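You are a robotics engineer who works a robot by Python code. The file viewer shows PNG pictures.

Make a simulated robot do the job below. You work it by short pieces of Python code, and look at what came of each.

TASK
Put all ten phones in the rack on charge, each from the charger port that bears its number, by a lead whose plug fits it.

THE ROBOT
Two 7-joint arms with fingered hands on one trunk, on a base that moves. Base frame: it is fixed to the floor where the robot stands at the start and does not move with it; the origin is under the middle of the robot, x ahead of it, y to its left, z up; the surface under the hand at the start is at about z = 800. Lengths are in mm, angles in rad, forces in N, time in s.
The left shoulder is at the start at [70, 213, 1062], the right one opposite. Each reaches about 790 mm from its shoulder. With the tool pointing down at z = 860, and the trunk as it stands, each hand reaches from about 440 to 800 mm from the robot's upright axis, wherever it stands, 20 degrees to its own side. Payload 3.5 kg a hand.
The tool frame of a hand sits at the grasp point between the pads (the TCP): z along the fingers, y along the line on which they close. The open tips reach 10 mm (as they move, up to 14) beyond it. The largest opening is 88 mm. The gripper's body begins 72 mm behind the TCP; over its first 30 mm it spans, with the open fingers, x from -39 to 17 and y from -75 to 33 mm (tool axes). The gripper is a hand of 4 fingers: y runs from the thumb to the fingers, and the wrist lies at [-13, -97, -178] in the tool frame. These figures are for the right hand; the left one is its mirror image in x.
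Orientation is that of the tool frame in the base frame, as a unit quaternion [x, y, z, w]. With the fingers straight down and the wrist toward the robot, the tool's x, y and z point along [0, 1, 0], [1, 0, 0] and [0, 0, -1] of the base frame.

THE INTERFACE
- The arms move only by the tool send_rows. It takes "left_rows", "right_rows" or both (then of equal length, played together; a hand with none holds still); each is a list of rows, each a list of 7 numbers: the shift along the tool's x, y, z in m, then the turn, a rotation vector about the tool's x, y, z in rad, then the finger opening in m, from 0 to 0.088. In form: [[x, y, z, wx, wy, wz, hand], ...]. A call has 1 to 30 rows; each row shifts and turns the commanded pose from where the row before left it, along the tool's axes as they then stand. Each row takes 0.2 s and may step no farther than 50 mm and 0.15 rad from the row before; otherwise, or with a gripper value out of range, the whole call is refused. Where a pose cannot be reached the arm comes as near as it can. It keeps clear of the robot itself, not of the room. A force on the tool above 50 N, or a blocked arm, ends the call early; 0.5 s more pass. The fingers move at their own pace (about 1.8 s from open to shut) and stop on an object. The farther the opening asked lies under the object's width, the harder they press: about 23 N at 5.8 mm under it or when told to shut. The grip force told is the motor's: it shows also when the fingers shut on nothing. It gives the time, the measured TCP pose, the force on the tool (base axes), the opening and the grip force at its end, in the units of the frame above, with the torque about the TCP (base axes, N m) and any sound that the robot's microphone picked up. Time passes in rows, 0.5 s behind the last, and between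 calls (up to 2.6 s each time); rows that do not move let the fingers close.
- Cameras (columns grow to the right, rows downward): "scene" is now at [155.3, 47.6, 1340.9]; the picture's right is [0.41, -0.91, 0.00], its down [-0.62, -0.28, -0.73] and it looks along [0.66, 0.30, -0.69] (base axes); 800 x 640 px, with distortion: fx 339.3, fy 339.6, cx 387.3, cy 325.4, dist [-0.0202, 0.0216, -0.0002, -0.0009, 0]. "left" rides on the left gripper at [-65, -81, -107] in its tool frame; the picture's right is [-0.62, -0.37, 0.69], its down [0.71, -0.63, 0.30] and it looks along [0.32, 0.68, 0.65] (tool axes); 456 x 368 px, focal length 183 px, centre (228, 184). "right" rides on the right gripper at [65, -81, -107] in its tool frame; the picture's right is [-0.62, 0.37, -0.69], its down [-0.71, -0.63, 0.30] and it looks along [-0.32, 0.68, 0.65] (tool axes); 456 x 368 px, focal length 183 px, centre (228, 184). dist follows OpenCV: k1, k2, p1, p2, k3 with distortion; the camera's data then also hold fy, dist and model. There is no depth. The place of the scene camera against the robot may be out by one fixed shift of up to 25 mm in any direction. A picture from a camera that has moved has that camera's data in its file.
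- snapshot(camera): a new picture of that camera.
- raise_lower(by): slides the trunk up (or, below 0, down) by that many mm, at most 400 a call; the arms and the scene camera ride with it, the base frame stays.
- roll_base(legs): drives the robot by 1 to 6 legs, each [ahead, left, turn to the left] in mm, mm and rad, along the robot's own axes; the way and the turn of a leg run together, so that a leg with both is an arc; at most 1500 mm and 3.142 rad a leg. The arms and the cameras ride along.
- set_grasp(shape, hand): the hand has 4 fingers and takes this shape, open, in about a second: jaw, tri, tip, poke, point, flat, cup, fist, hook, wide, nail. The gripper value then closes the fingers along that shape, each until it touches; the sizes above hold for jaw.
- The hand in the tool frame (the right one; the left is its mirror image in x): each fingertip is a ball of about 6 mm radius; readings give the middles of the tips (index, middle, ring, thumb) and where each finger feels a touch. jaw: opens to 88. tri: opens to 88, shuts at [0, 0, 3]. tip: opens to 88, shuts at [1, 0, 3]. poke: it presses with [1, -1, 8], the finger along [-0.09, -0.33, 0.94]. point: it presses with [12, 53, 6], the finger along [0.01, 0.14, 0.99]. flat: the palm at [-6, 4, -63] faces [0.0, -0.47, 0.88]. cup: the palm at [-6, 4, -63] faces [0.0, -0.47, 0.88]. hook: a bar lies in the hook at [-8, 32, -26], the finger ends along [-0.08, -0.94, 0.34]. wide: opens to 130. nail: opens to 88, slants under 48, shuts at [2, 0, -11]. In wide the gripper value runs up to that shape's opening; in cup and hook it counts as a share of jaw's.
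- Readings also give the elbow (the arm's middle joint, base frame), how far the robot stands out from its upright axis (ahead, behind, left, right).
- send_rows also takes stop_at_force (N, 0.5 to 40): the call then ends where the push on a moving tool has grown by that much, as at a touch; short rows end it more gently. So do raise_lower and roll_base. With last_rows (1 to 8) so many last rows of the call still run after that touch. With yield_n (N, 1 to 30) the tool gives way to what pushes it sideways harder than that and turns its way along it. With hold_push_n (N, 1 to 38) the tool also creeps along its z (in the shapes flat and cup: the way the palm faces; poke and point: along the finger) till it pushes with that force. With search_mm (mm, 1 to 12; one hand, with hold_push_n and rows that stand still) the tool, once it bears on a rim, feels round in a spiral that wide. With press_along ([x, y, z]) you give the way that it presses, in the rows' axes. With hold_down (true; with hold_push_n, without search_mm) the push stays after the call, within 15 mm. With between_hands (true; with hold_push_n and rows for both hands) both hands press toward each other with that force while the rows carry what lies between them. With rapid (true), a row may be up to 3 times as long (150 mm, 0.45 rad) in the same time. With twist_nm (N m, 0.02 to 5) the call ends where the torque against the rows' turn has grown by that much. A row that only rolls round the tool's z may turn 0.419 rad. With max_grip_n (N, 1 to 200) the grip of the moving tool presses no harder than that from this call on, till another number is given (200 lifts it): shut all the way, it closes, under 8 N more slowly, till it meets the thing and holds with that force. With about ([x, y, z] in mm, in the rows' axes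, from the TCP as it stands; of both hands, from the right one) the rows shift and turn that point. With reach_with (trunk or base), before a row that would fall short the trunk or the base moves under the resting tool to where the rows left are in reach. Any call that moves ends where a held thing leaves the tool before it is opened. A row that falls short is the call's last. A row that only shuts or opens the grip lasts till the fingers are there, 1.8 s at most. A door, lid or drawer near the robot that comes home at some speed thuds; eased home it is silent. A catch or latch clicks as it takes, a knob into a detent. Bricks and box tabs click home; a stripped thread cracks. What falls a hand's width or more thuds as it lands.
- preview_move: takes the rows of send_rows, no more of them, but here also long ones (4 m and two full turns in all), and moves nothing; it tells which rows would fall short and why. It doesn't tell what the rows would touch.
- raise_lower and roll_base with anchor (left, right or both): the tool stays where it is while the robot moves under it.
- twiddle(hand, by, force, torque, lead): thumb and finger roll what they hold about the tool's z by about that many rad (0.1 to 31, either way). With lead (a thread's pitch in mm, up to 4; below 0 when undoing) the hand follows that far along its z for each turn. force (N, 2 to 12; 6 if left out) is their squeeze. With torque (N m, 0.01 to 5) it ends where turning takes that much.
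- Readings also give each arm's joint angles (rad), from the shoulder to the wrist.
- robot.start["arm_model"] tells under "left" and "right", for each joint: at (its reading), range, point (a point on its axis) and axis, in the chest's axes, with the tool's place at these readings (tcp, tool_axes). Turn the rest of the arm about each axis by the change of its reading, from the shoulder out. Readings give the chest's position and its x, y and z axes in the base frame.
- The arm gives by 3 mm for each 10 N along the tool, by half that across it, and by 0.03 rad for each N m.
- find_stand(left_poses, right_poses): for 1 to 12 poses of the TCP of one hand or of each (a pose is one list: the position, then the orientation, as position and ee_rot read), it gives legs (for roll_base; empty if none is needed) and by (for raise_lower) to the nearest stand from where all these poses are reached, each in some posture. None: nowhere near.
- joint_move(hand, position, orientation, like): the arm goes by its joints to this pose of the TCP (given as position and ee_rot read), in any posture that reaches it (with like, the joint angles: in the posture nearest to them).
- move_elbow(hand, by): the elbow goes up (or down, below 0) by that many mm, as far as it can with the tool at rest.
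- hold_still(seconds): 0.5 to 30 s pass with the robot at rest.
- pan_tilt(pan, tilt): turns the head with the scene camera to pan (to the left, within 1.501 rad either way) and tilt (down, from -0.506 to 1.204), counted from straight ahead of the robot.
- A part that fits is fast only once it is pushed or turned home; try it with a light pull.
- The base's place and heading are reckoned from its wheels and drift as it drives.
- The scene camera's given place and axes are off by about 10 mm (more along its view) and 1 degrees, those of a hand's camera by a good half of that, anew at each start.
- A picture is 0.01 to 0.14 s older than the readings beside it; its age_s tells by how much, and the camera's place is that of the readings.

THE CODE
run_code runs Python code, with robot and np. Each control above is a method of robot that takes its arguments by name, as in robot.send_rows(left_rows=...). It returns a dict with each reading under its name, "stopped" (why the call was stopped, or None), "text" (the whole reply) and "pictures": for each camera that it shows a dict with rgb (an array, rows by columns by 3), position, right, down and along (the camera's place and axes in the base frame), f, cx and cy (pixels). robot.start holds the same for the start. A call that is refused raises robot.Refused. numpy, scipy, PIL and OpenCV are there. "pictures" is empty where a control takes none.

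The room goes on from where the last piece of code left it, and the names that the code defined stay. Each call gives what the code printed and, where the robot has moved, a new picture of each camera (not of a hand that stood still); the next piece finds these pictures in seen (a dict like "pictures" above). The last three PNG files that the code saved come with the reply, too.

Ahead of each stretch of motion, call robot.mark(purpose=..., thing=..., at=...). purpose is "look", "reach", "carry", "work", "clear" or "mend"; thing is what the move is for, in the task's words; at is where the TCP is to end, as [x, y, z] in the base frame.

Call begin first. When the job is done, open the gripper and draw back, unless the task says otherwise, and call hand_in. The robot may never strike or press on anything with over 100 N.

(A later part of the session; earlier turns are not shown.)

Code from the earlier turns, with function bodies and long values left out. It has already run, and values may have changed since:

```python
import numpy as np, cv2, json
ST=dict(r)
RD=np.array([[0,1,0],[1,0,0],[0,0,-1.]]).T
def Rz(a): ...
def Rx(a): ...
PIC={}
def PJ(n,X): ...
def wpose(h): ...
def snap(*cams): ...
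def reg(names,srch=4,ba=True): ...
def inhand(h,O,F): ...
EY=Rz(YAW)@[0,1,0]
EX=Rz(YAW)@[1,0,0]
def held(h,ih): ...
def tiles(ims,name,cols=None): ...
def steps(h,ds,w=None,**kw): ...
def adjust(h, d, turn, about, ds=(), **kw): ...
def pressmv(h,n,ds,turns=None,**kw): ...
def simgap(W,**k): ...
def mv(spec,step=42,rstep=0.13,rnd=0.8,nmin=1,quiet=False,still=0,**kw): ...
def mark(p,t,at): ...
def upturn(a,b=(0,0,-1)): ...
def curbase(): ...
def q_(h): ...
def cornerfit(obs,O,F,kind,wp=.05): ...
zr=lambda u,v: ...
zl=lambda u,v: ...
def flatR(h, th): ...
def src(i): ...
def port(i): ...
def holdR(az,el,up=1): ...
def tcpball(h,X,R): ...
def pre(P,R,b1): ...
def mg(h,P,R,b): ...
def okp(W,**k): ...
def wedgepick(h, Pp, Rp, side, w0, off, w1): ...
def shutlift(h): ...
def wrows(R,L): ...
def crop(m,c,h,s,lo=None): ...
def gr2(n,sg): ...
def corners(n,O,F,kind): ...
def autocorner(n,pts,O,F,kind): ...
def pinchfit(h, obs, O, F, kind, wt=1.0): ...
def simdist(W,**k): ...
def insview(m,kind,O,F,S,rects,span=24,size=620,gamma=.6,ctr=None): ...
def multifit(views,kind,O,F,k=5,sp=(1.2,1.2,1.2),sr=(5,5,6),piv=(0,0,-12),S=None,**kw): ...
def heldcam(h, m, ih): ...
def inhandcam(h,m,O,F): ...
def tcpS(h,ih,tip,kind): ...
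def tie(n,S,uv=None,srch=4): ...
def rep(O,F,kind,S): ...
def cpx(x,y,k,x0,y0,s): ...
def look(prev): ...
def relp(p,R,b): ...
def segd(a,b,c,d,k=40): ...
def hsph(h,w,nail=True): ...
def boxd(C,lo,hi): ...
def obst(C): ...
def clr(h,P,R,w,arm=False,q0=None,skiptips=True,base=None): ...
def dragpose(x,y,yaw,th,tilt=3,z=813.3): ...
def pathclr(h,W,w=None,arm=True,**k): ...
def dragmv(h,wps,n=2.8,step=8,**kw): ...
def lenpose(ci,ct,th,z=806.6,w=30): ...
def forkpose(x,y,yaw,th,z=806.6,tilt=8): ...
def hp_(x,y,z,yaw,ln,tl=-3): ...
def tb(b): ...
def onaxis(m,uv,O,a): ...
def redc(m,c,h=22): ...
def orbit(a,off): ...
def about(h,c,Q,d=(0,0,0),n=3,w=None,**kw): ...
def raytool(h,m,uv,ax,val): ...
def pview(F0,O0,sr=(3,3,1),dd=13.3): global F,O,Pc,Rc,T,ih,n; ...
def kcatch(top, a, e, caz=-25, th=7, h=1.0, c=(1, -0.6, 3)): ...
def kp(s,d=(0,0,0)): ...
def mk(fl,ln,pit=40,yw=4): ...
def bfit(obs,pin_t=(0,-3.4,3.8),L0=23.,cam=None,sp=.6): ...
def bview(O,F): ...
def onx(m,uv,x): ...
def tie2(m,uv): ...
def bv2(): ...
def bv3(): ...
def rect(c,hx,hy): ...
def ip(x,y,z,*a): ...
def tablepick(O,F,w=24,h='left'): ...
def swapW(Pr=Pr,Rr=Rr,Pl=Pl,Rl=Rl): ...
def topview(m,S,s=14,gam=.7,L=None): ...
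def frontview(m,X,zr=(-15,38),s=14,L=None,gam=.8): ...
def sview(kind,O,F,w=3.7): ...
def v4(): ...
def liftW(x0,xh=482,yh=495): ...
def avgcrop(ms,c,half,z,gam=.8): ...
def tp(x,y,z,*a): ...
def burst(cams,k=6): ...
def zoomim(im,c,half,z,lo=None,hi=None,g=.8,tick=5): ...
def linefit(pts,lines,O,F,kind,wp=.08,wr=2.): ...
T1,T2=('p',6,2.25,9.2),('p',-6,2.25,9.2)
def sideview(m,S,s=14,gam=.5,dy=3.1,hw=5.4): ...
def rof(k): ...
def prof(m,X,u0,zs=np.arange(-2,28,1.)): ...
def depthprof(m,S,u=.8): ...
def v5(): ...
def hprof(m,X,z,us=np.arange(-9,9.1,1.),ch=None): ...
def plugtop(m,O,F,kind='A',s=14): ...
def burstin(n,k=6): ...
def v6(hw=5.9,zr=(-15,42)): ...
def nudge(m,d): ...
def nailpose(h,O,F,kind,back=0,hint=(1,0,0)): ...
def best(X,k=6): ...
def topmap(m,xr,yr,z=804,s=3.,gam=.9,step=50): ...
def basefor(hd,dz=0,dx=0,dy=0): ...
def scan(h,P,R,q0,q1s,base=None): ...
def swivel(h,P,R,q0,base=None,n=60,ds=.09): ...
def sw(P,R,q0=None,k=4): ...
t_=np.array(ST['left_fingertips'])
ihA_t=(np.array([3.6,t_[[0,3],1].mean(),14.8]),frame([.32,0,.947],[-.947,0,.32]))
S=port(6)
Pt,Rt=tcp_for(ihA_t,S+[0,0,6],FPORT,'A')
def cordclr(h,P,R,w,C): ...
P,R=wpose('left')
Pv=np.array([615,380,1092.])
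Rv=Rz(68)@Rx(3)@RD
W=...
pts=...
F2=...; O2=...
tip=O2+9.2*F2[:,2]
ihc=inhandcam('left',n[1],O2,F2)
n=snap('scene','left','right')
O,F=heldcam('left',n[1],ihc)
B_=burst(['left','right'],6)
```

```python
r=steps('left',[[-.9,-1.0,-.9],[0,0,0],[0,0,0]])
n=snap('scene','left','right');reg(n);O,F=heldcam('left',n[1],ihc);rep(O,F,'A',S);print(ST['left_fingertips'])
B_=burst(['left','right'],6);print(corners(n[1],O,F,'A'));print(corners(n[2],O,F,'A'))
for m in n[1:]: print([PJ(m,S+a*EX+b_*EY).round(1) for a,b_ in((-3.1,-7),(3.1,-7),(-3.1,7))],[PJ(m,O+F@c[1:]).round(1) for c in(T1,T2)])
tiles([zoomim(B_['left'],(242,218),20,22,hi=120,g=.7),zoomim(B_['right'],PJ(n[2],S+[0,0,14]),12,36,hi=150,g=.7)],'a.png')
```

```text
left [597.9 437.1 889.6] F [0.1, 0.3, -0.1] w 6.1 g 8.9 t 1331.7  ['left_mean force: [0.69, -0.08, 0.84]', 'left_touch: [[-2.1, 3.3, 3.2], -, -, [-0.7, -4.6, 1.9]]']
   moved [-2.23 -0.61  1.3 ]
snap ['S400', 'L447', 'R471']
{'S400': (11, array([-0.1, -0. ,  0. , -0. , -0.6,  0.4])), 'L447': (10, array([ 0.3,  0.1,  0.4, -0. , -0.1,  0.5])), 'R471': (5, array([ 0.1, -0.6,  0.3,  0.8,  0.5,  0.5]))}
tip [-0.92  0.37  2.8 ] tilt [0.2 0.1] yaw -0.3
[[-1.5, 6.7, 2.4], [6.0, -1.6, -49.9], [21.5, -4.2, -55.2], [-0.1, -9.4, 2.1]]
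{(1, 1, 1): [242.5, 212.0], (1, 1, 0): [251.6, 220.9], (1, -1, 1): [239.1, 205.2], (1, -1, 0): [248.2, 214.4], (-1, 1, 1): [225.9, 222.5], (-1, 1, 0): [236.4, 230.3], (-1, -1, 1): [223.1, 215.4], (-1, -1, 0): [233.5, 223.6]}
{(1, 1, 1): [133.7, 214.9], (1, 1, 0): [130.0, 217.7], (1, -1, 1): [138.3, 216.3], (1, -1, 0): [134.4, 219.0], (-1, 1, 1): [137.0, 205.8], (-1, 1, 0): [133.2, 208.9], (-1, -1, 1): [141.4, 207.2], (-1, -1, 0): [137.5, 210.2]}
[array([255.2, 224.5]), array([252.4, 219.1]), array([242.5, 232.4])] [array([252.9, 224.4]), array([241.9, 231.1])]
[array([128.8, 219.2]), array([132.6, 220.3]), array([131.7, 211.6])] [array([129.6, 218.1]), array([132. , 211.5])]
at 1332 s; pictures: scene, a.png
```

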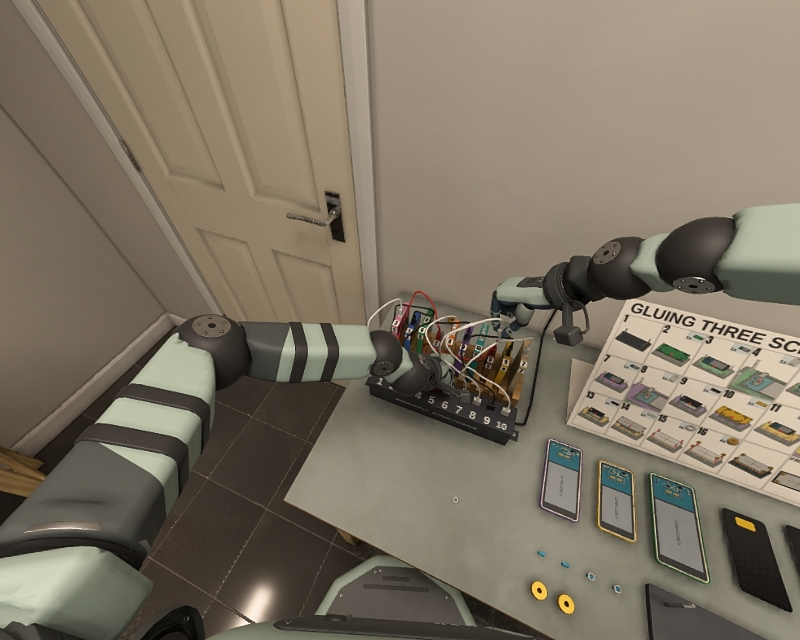

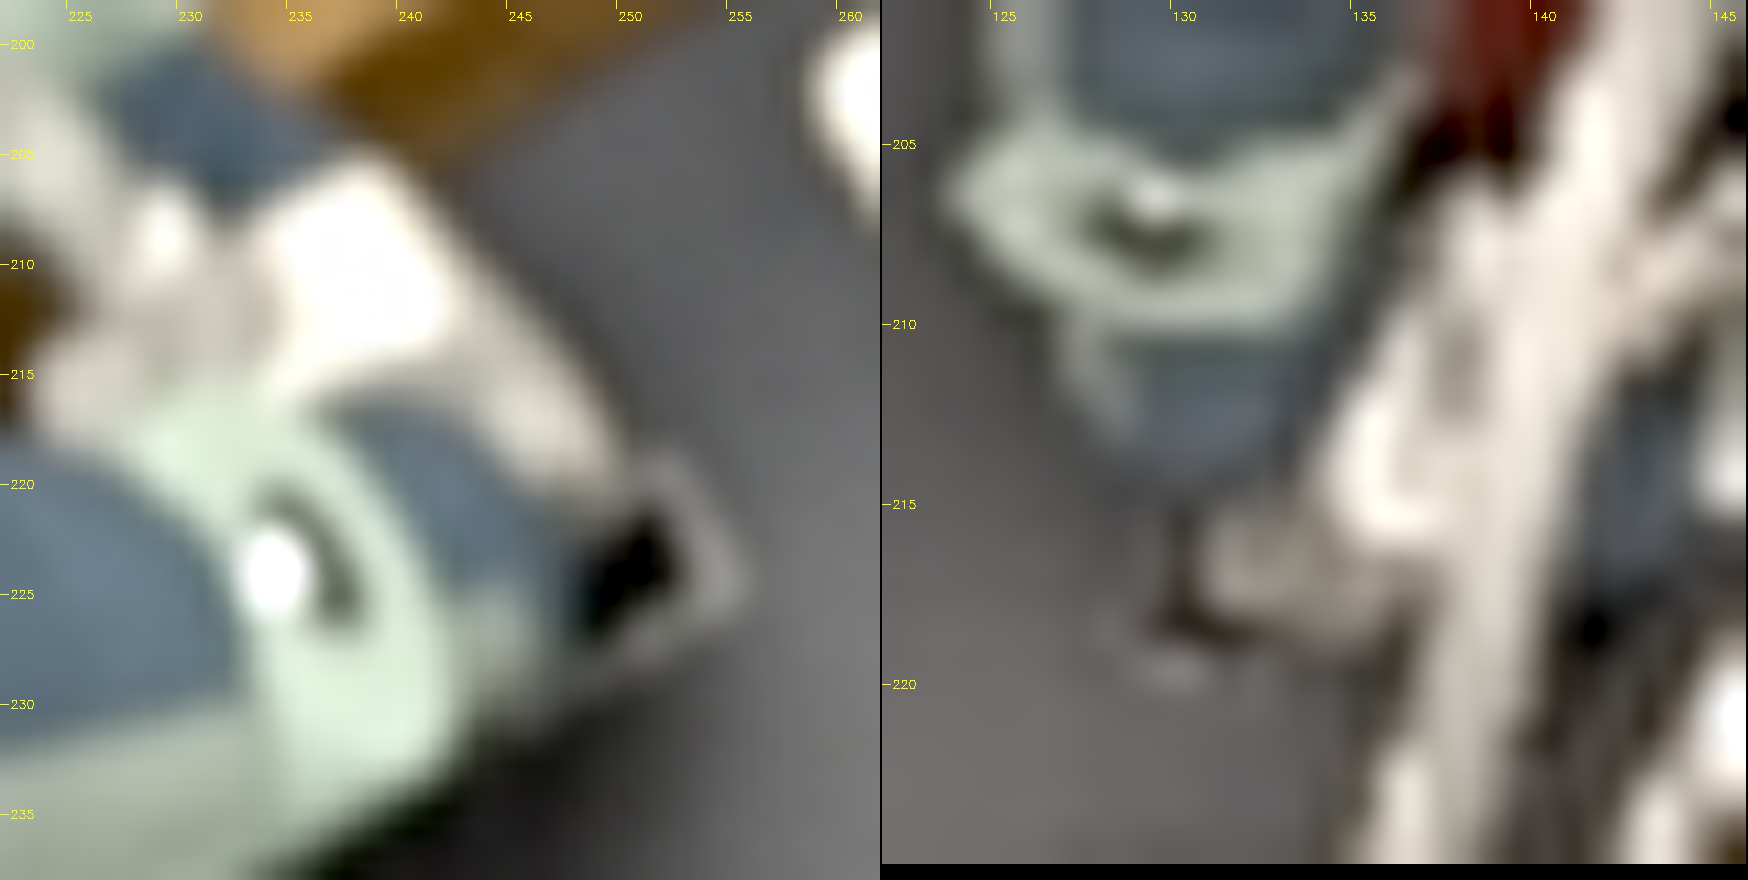

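```python
r=steps('left',[[.4,-.3,-1.0]]+[[0,0,-1.2]]*5,stop_at_force=3)
n=snap('left');reg(n);O,F=heldcam('left',n[0],ihc);rep(O,F,'A',S)
B_=burst(['left','right'],4)
tiles([zoomim(B_['left'],(242,218),20,16,hi=120,g=.7),zoomim(B_['right'],(134,213),12,26,hi=150,g=.7)],'a.png')
```

```text
left [598.  437.1 887.6] F [0.1, -0.4, 1.0] w 6.1 g 8.8 t 1333.1 stopped in row 4 (left hand): the force on the tool changed by as much ['left_touch: [[-1.4, 3.4, 2.9], -, -, [-0.8, -5.7, 2.5]]']
   moved [ 0.33  0.27 -1.54]
snap ['L448']
{'L448': (10, array([-0. , -0.7,  0.4,  0.6, -0.2,  0.3]))}
tip [-0.33  0.36  1.06] tilt [0.1 0.1] yaw -0.3
at 1333 s; pictures: scene, a.png
```

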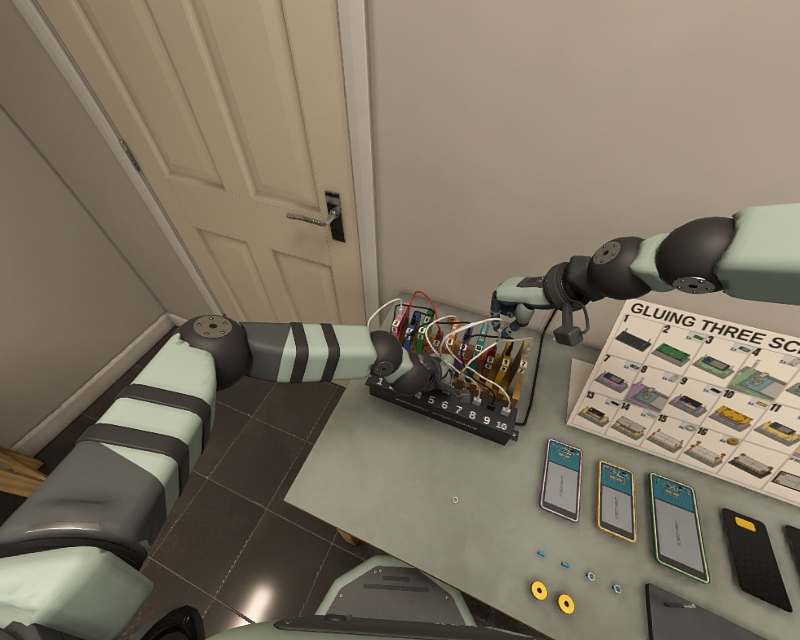

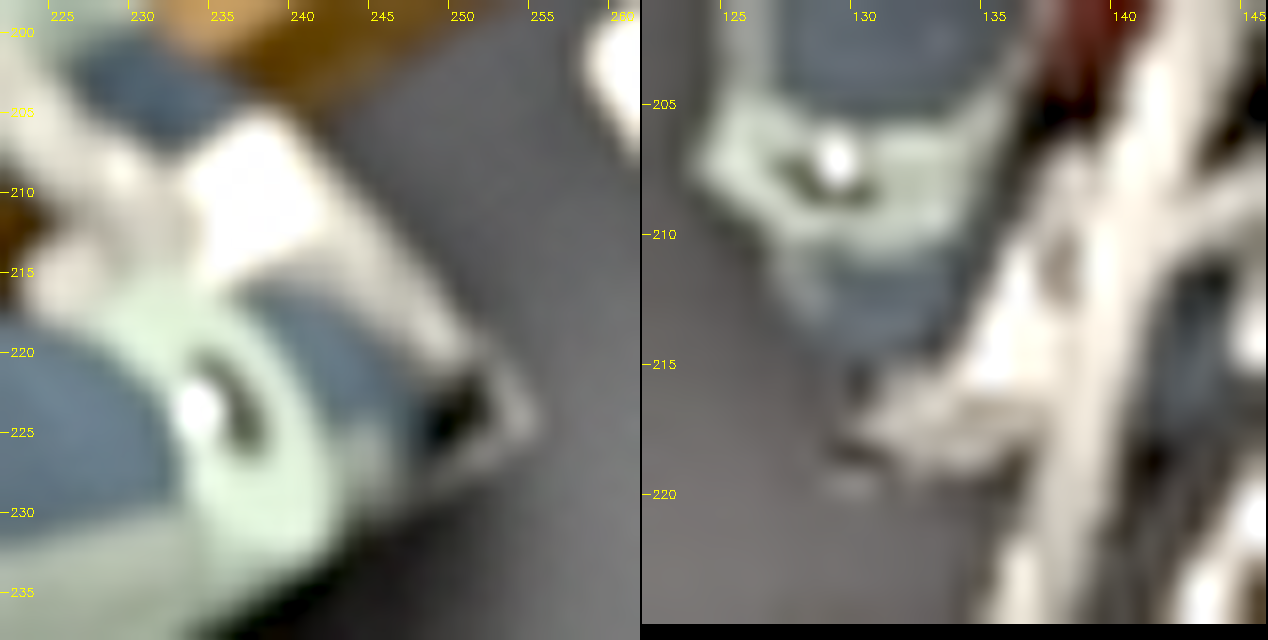

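```python
r=pressmv('left',3,[[0,-.35,0]]*4+[[0,0,0]]*2,max_grip_n=12);print(ST['left_fingertips'])
n=snap('scene','left','right');reg(n);O,F=heldcam('left',n[1],ihc);rep(O,F,'A',S)
B_=burst(['left','right'],4);print(corners(n[1],O,F,'A'));print(corners(n[2],O,F,'A'))
tiles([zoomim(B_['left'],(242,218),20,16,hi=120,g=.7),zoomim(B_['right'],(134,213),12,26,hi=150,g=.7)],'a.png')
```

```text
left [598.5 436.5 887.4] F [-0.1, 0.9, 2.9] w 4.5 g 11.8 t 1334.4  ['left_mean force: [0.71, 0.72, 3.82]', 'left_touch: [[0.1, 3.9, 2.8], -, -, [3.0, -4.2, 2.5]]']
   moved [ 0.88 -0.4   0.6 ]
[[-1.9, 6.6, 3.2], [6.0, -1.6, -49.9], [21.5, -4.2, -55.2], [5.1, -7.3, 2.0]]
snap ['S401', 'L449', 'R472']
{'S401': (11, array([-0.1, -0. , -0. , -0.1, -0.7,  0.4])), 'L449': (10, array([ 0.1, -0.6,  0.2,  0.1, -0.5, -0.3])), 'R472': (5, array([ 0.1, -0.6,  0.3,  0.8,  0.3,  0.6]))}
tip [ 0.1  -0.64  1.58] tilt [ 0.4 -0. ] yaw -0.2
{(1, 1, 1): [242.5, 212.0], (1, 1, 0): [251.6, 220.9], (1, -1, 1): [239.1, 205.2], (1, -1, 0): [248.2, 214.4], (-1, 1, 1): [225.9, 222.5], (-1, 1, 0): [236.4, 230.3], (-1, -1, 1): [223.1, 215.4], (-1, -1, 0): [233.5, 223.6]}
{(1, 1, 1): [133.9, 215.9], (1, 1, 0): [130.2, 218.6], (1, -1, 1): [138.5, 217.2], (1, -1, 0): [134.7, 219.9], (-1, 1, 1): [137.2, 206.7], (-1, 1, 0): [133.5, 209.8], (-1, -1, 1): [141.6, 208.2], (-1, -1, 0): [137.8, 211.1]}
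at 1334 s; pictures: scene, a.png
```

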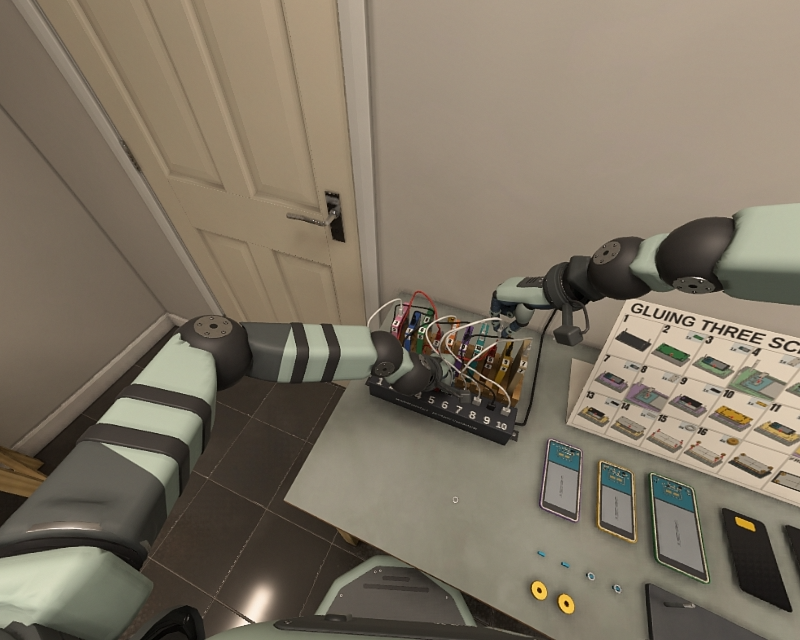

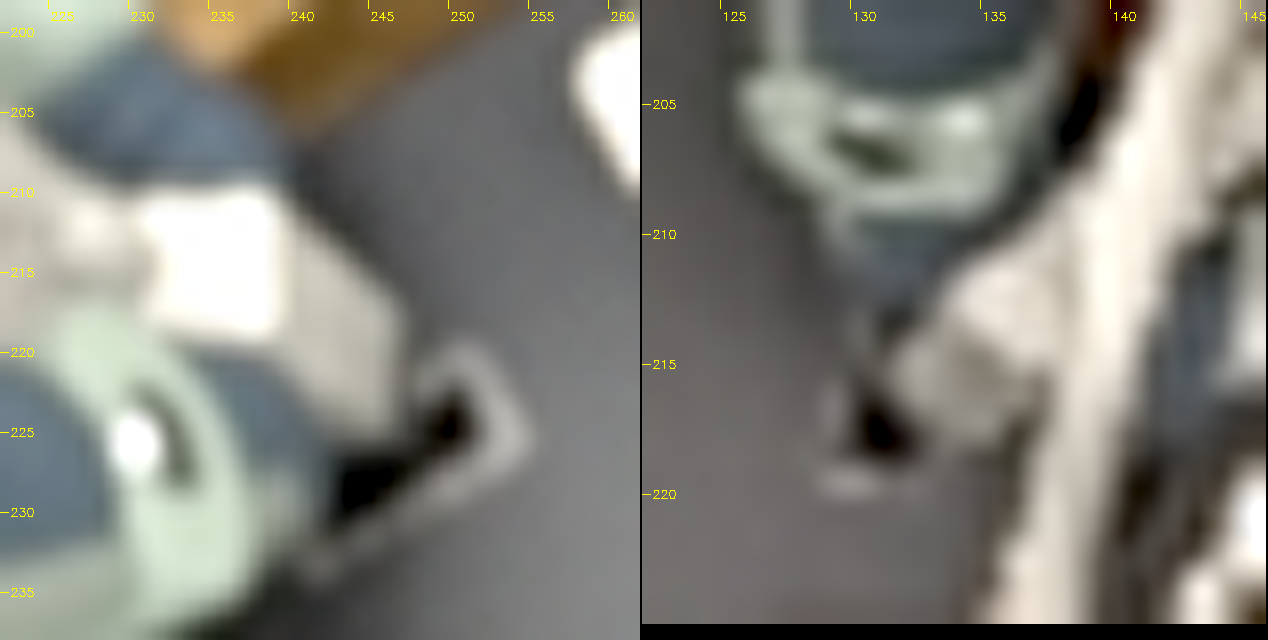

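```python
mark('mend','charger plug for port 6',wpose('left')[0]+[0,0,5])
r=steps('left',[[0,.5,2],[0,.3,2.5],[0,0,0],[0,0,0],[0,0,0],[0,0,0]],max_grip_n=4);print(ST['left_fingertips'])
n=snap('scene','left','right');reg(n)
B_=burst(['left','right'],4)
tiles([zoomim(B_['left'],(238,218),24,16,hi=150,g=.7),zoomim(B_['right'],(135,212),14,26,hi=170,g=.7)],'a.png')
```

```text
left [598.5 435.8 890.6] F [0.2, -0.6, -0.4] w 4.0 g 4.3 t 1336.1  ['left_mean force: [0.13, 0.03, -0.31]', 'left_touch: [[-1.2, 3.5, 2.9], -, -, [0.6, -5.2, 2.9]]']
   moved [ 0.31 -0.26  3.35]
[[-1.1, 7.0, 3.1], [7.1, -2.7, -47.3], [21.3, -5.1, -52.6], [1.7, -8.6, 2.2]]
snap ['S402', 'L450', 'R473']
{'S402': (11, array([-0.1, -0. , -0. , -0.1, -0.7,  0.5])), 'L450': (10, array([ 0.2,  0. , -0. , -0.4, -0.2, -0.9])), 'R473': (5, array([ 0.1, -0.5,  0.3,  0.7,  0.5,  0.5]))}
at 1336 s; pictures: scene, left, a.png
```

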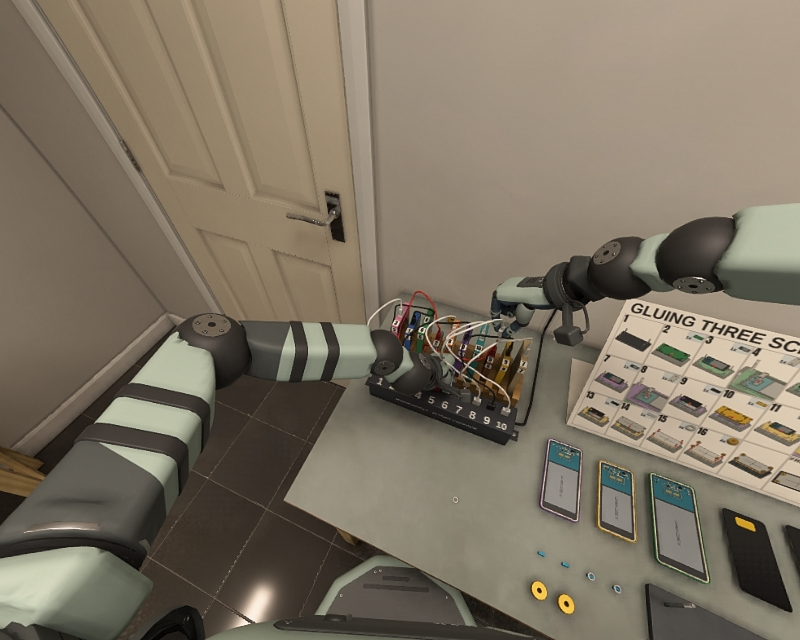

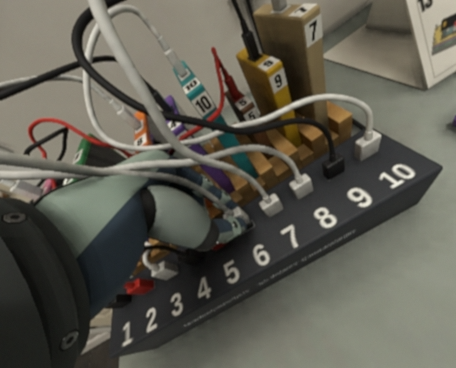

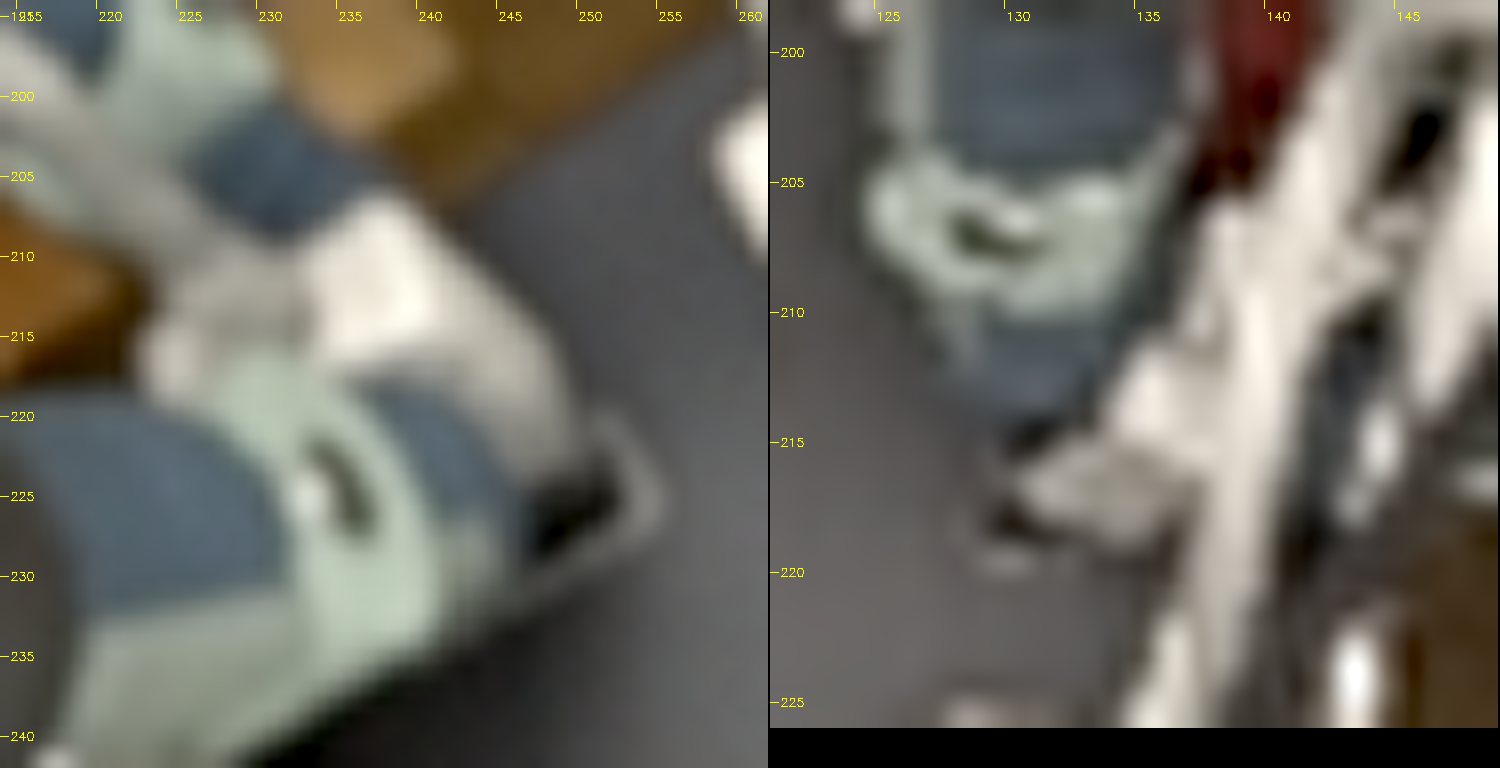

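```python
O,F=heldcam('left',n[1],ihc);rep(O,F,'A',S)
pts=[(n[1],(1,-1,1),(238.3,206.3)),(n[1],(1,1,1),(241.3,213.5)),(n[1],(1,1,0),(250.2,223.0)),(n[1],(1,-1,0),(247.8,215.6)),(n[1],(-1,-1,1),(222.9,214.6)),
(n[2],(1,1,1),(133.7,214.5)),(n[2],(1,1,0),(130.5,216.9)),(n[2],(1,-1,0),(134.6,218.9)),(n[2],(-1,1,1),(138.2,205.6))]
O2,F2=linefit(pts,[(n[1],(1,-1,1),(-1,-1,1),(233,209.2))],O,F,'A',wp=.12,wr=2);rep(O2,F2,'A',S);ih=inhand('left',O2,F2);print('pinch',ih[0]-12.5*ih[1][:,2])
for m,k in zip(n[1:],('left','right')): PIC[m]['p']['rgb']=np.clip(B_[k]+.5,0,255).astype(np.uint8)
tiles([insview(m,'A',O2,F2,S,[(S,2.9,6.7)],20,450,ctr=S+[0,0,14]) for m in n[1:]],'a.png')
```

```text
tip [-0.81 -0.67  4.52] tilt [0.1 0.1] yaw -0.3
res [ 0.5  0.3 -0.2 -0.2 -0.2 -0.8 -0.1  0.3 -0.2  0.   0.3 -0.2 -0.2  0.1 -0.4 -0.4  0.1  0.3  0.3]
tip [-0.68  0.45  4.8 ] tilt [0.2 0.9] yaw -6.7
in hand left [ 4.14 -1.97 13.76] axis [0.33 0.02 0.94] width [-0.93 -0.17  0.33]
pinch [ 0.01 -2.19  1.97]
at 1336 s; pictures: a.png
```

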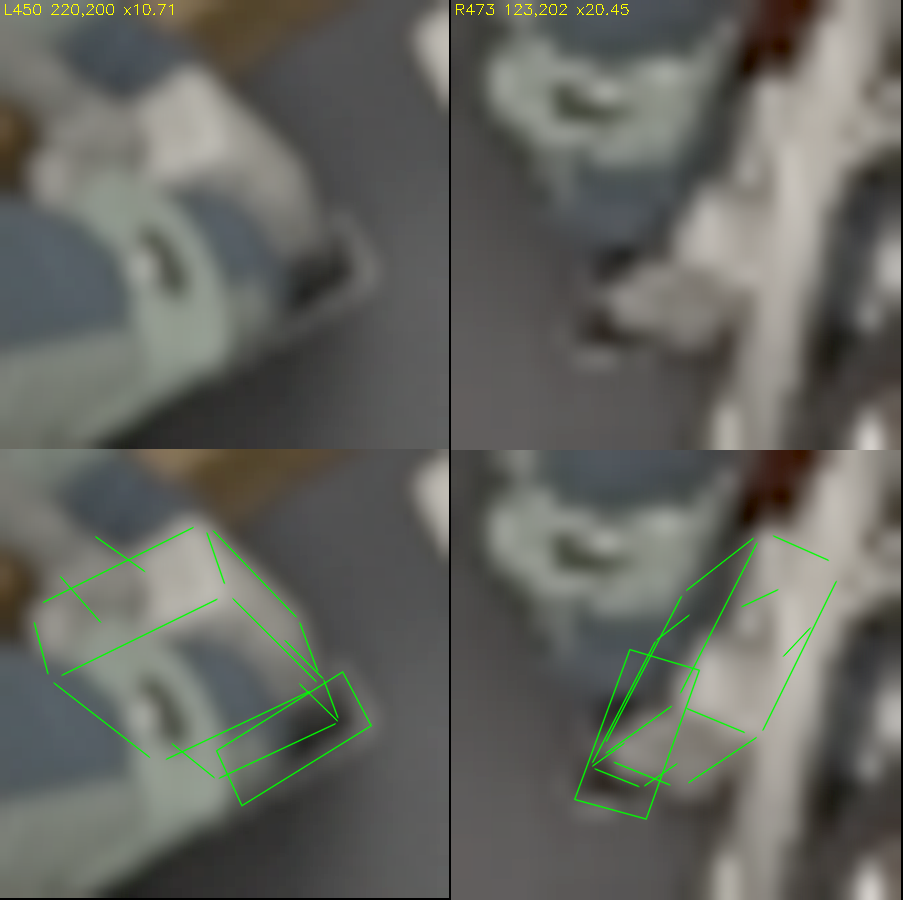

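```python
tip=O2+9.2*F2[:,2];ihc=inhandcam('left',n[1],O2,F2)
r=adjust('left',np.array([.1,-1.1,-1.]),upturn(F2[:,2])*.8+[0,0,6.5],tip+[.56,.67,-1.06],[[0,0,0],[0,0,0]])
n=snap('scene','left','right');reg(n);O,F=heldcam('left',n[1],ihc);rep(O,F,'A',S);print(ST['left_fingertips'])
B_=burst(['left','right'],6);print(corners(n[1],O,F,'A'));print(corners(n[2],O,F,'A'))
for m in n[1:]: print([PJ(m,S+a*EX+b_*EY).round(1) for a,b_ in((-3.1,-7),(3.1,-7),(-3.1,7))],[PJ(m,O+F@c[1:]).round(1) for c in(T1,T2)])
tiles([zoomim(B_['left'],(240,218),20,22,hi=130,g=.7),zoomim(B_['right'],(135,213),12,36,hi=170,g=.7)],'a.png')
```

```text
left [598.8 436.  890.6] F [0.4, 0.8, 0.5] w 4.0 g 3.8 t 1336.8  ['left_mean force: [0.68, 0.55, 0.4]', 'left_touch: [[-1.3, 3.6, 2.9], -, -, [0.2, -4.7, 2.9]]']
   moved [0.74 0.22 0.14]
snap ['S403', 'L451', 'R474']
{'S403': (9, array([-0.1, -0. , -0. , -0.2, -0.5,  0.2])), 'L451': (10, array([-0.3,  0.3, -0.3, -0.1, -0. ,  0.8])), 'R474': (5, array([ 0.1, -0.4,  0.2,  0.6,  0.4,  0.4]))}
tip [-0.24  0.09  4.91] tilt [0.4 0.2] yaw -0.1
[[-1.1, 7.0, 3.1], [7.1, -2.7, -47.3], [20.8, -4.3, -52.7], [1.7, -8.6, 2.2]]
{(1, 1, 1): [241.6, 213.5], (1, 1, 0): [250.5, 222.4], (1, -1, 1): [239.0, 206.1], (1, -1, 0): [247.9, 215.4], (-1, 1, 1): [224.2, 222.0], (-1, 1, 0): [234.5, 229.9], (-1, -1, 1): [222.2, 214.5], (-1, -1, 0): [232.4, 222.8]}
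{(1, 1, 1): [134.4, 214.9], (1, 1, 0): [130.7, 217.6], (1, -1, 1): [139.1, 216.2], (1, -1, 0): [135.2, 218.9], (-1, 1, 1): [137.7, 205.7], (-1, 1, 0): [134.0, 208.7], (-1, -1, 1): [142.2, 207.1], (-1, -1, 0): [138.3, 210.1]}
[array([254.9, 227.4]), array([252.7, 221.6]), array([241.6, 233.7])] [array([251.8, 225.5]), array([240.1, 231. ])]
[array([128.9, 219.1]), array([132.6, 220.1]), array([131.7, 211.5])] [array([130.3, 218. ]), array([132.8, 211.4])]
at 1337 s; pictures: scene, left, a.png
```

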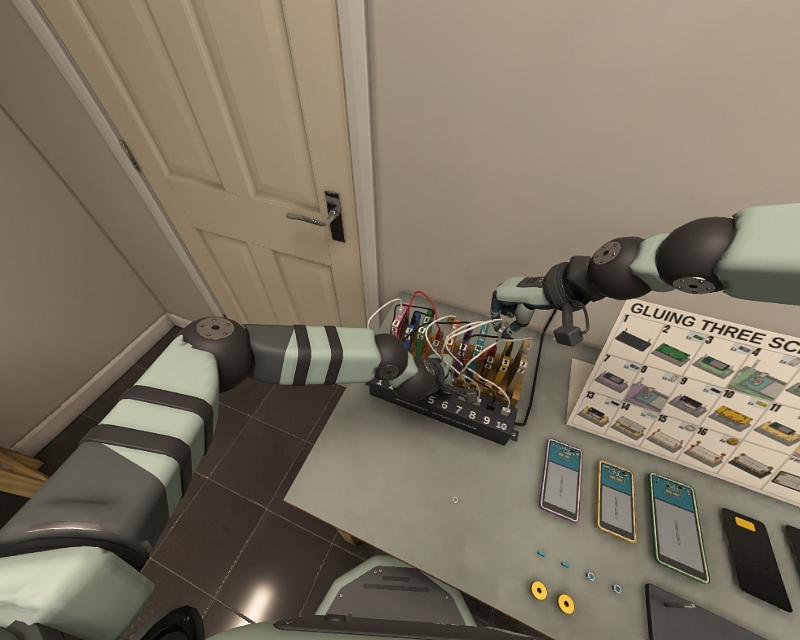

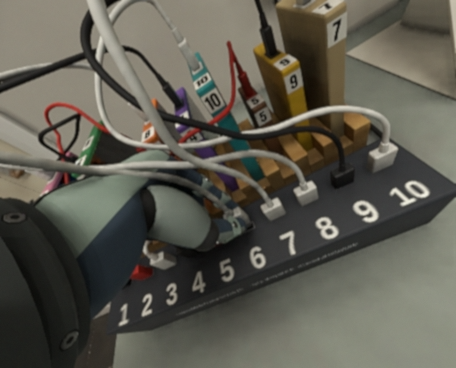

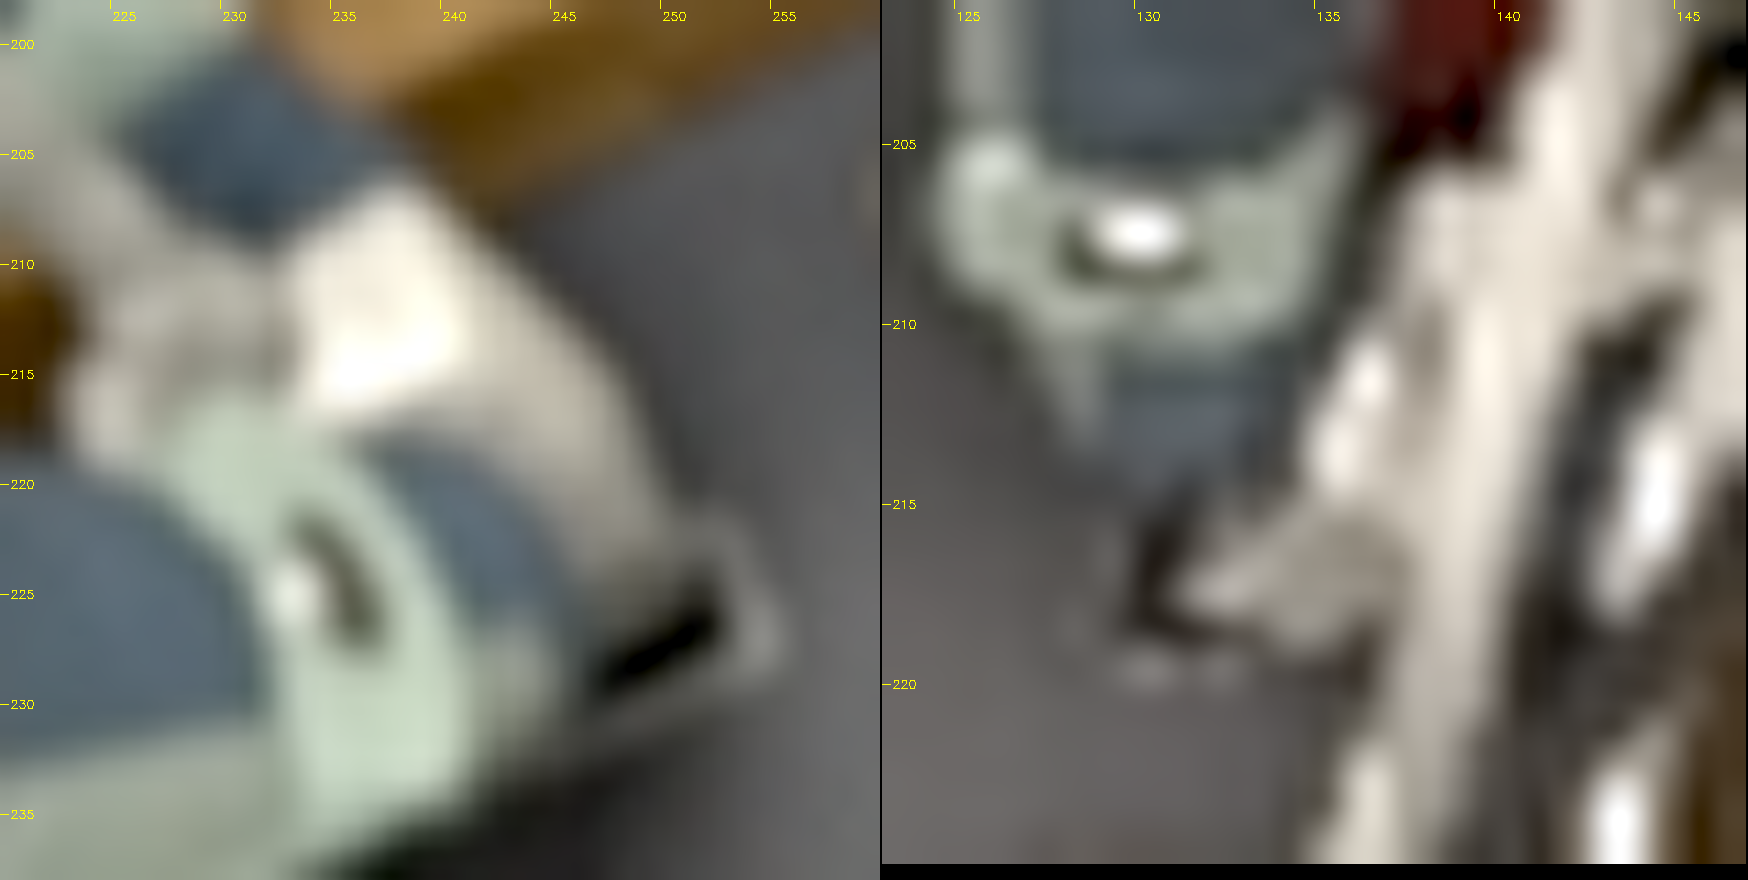

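```python
r=steps('left',[[-.3,-1.1,-1.6],[0,0,0],[0,0,0]])
n=snap('scene','left','right');reg(n);O,F=heldcam('left',n[1],ihc);rep(O,F,'A',S);print(ST['left_fingertips'])
B_=burst(['left','right'],6);print(corners(n[1],O,F,'A'));print(corners(n[2],O,F,'A'))
for m in n[1:]: print([PJ(m,S+a*EX+b_*EY).round(1) for a,b_ in((-3.1,-7),(3.1,-7),(-3.1,7))],[PJ(m,O+F@c[1:]).round(1) for c in(T1,T2)])
tiles([zoomim(B_['left'],(240,218),20,22,hi=130,g=.7),zoomim(B_['right'],(135,213),12,36,hi=170,g=.7)],'a.png')
```

```text
left [598.2 435.6 887.5] F [0.7, 1.2, 1.6] w 3.9 g 3.6 t 1337.5  ['left_mean force: [0.62, 0.5, 1.41]', 'left_touch: [[-1.3, 2.6, 3.0], -, -, [0.9, -4.6, 3.6]]']
   moved [-0.37  0.22 -2.75]
snap ['S404', 'L452', 'R475']
{'S404': (9, array([-0.1, -0. , -0. , -0.1, -0.6,  0.4])), 'L452': (10, array([ 0.3, -0.1, -0.5, -0.4, -0. , -0.7])), 'R475': (5, array([ 0.1, -0.6,  0.3,  0.8,  0.4,  0.6]))}
tip [-0.7  -1.28  2.6 ] tilt [0.4 0.3] yaw -0.2
[[-1.1, 7.0, 3.1], [7.1, -2.7, -47.3], [20.8, -4.3, -52.7], [1.7, -8.6, 2.2]]
{(1, 1, 1): [241.6, 213.5], (1, 1, 0): [250.5, 222.4], (1, -1, 1): [239.0, 206.1], (1, -1, 0): [247.9, 215.4], (-1, 1, 1): [224.2, 222.0], (-1, 1, 0): [234.5, 229.9], (-1, -1, 1): [222.2, 214.5], (-1, -1, 0): [232.4, 222.8]}
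{(1, 1, 1): [133.3, 216.1], (1, 1, 0): [129.7, 218.8], (1, -1, 1): [137.9, 217.4], (1, -1, 0): [134.1, 220.0], (-1, 1, 1): [136.7, 206.9], (-1, 1, 0): [133.0, 209.9], (-1, -1, 1): [141.1, 208.3], (-1, -1, 0): [137.3, 211.2]}
[array([252.5, 226.7]), array([250.4, 220.9]), array([239.2, 233. ])] [array([251.8, 225.5]), array([240.1, 231. ])]
[array([128.9, 219.3]), array([132.6, 220.3]), array([131.7, 211.6])] [array([129.3, 219.1]), array([131.8, 212.5])]
at 1338 s; pictures: scene, a.png
```

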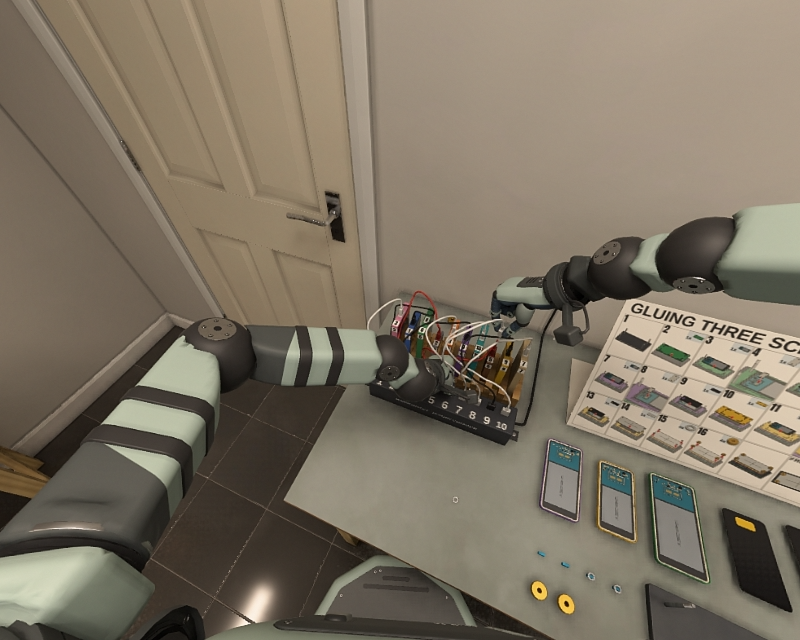

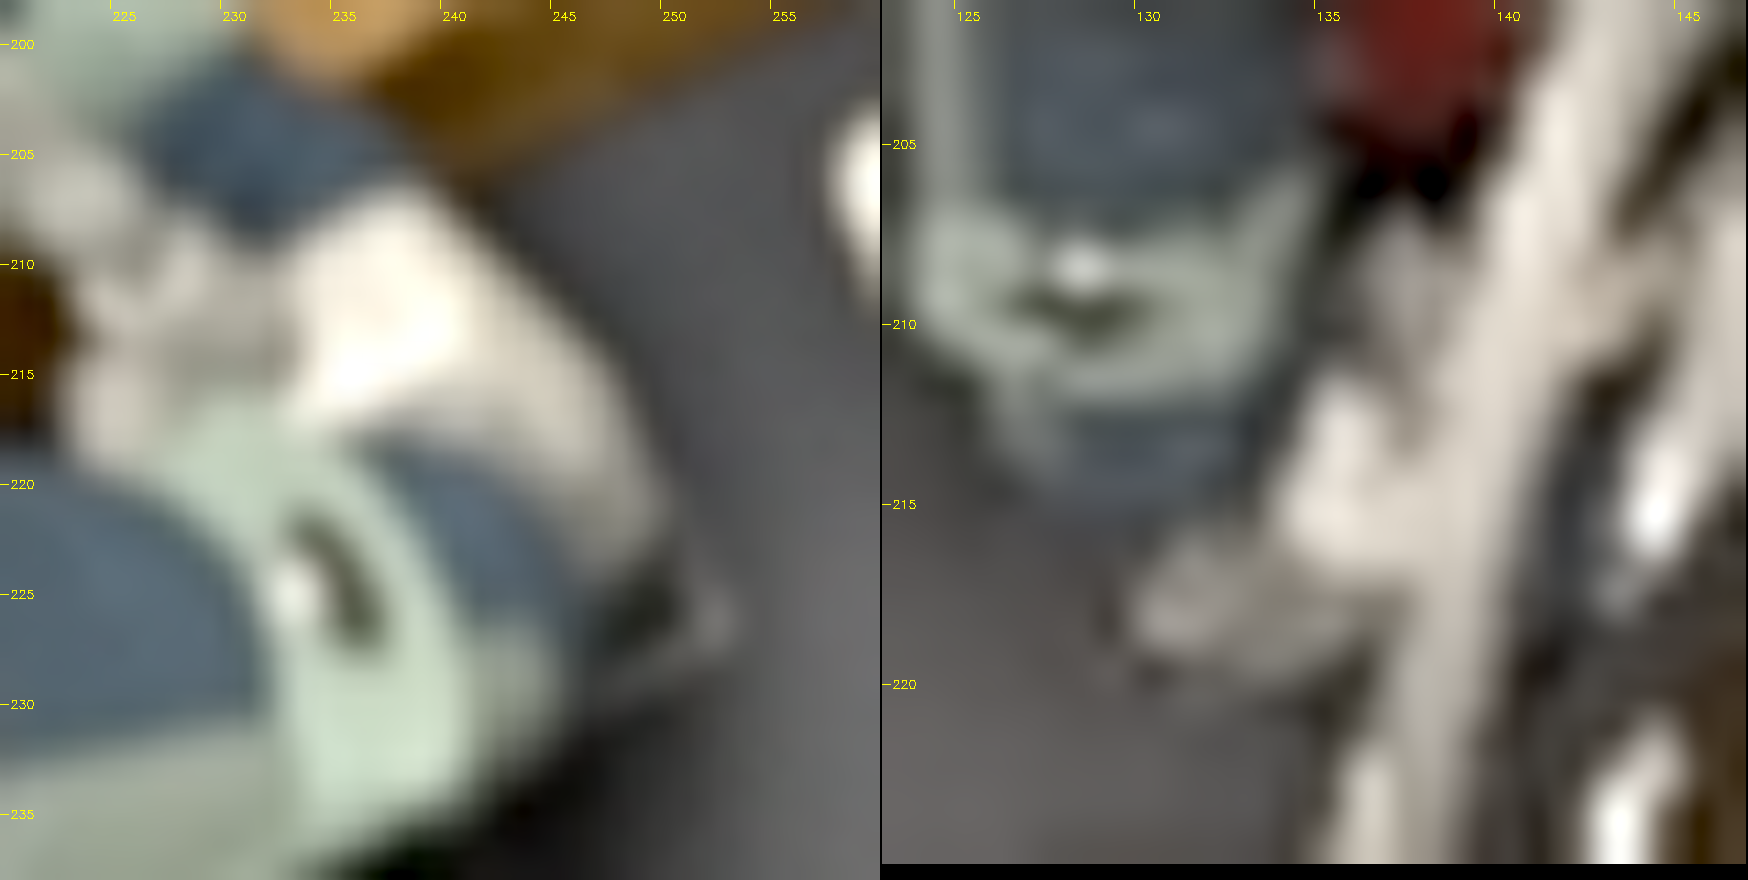

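```python
r=steps('left',[[.1,.4,-.8]]+[[0,0,-1.1]]*5,stop_at_force=2.5)
n=snap('scene','left','right');reg(n);O,F=heldcam('left',n[1],ihc);rep(O,F,'A',S);print(ST['left_fingertips'])
B_=burst(['left','right'],6);print(corners(n[1],O,F,'A'));print(corners(n[2],O,F,'A'))
for m in n[1:]: print([PJ(m,S+a*EX+b_*EY).round(1) for a,b_ in((-3.1,-7),(3.1,-7),(-3.1,7))],[PJ(m,O+F@c[1:]).round(1) for c in(T1,T2)])
tiles([zoomim(B_['left'],(240,218),20,22,hi=130,g=.7),zoomim(B_['right'],(135,213),12,36,hi=170,g=.7)],'a.png')
```

```text
left [599.5 434.6 887.4] F [0.6, 0.6, 1.4] w 4.1 g 4.6 t 1339.1 stopped in row 5 (left hand): the force on the tool changed by as much ['left_touch: [[-1.1, 2.6, 3.2], -, -, [1.3, -5.3, 3.4]]']
   moved [ 1.36 -0.24 -0.48]
snap ['S405', 'L453', 'R476']
{'S405': (9, array([-0.1, -0. ,  0. , -0.1, -0.6,  0.3])), 'L453': (10, array([0.2, 0. , 0.2, 0.2, 0.3, 0.1])), 'R476': (5, array([ 0.1, -0.5,  0.3,  0.7,  0.5,  0.4]))}
tip [ 0.15 -1.2   1.89] tilt [0.3 0.3] yaw -0.2
[[-1.1, 7.0, 3.1], [7.1, -2.7, -47.3], [20.8, -4.3, -52.7], [1.7, -8.6, 2.2]]
{(1, 1, 1): [241.6, 213.5], (1, 1, 0): [250.5, 222.4], (1, -1, 1): [239.0, 206.1], (1, -1, 0): [247.9, 215.4], (-1, 1, 1): [224.2, 222.0], (-1, 1, 0): [234.5, 229.9], (-1, -1, 1): [222.2, 214.5], (-1, -1, 0): [232.4, 222.8]}
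{(1, 1, 1): [133.7, 216.3], (1, 1, 0): [130.1, 218.9], (1, -1, 1): [138.3, 217.6], (1, -1, 0): [134.5, 220.2], (-1, 1, 1): [137.1, 207.1], (-1, 1, 0): [133.4, 210.1], (-1, -1, 1): [141.5, 208.5], (-1, -1, 0): [137.6, 211.4]}
[array([252.6, 227.2]), array([250.4, 221.4]), array([239.2, 233.6])] [array([251.8, 225.5]), array([240.1, 231. ])]
[array([128.8, 219.2]), array([132.6, 220.2]), array([131.7, 211.5])] [array([129.7, 219.2]), array([132.2, 212.6])]
at 1339 s; pictures: scene, a.png
```

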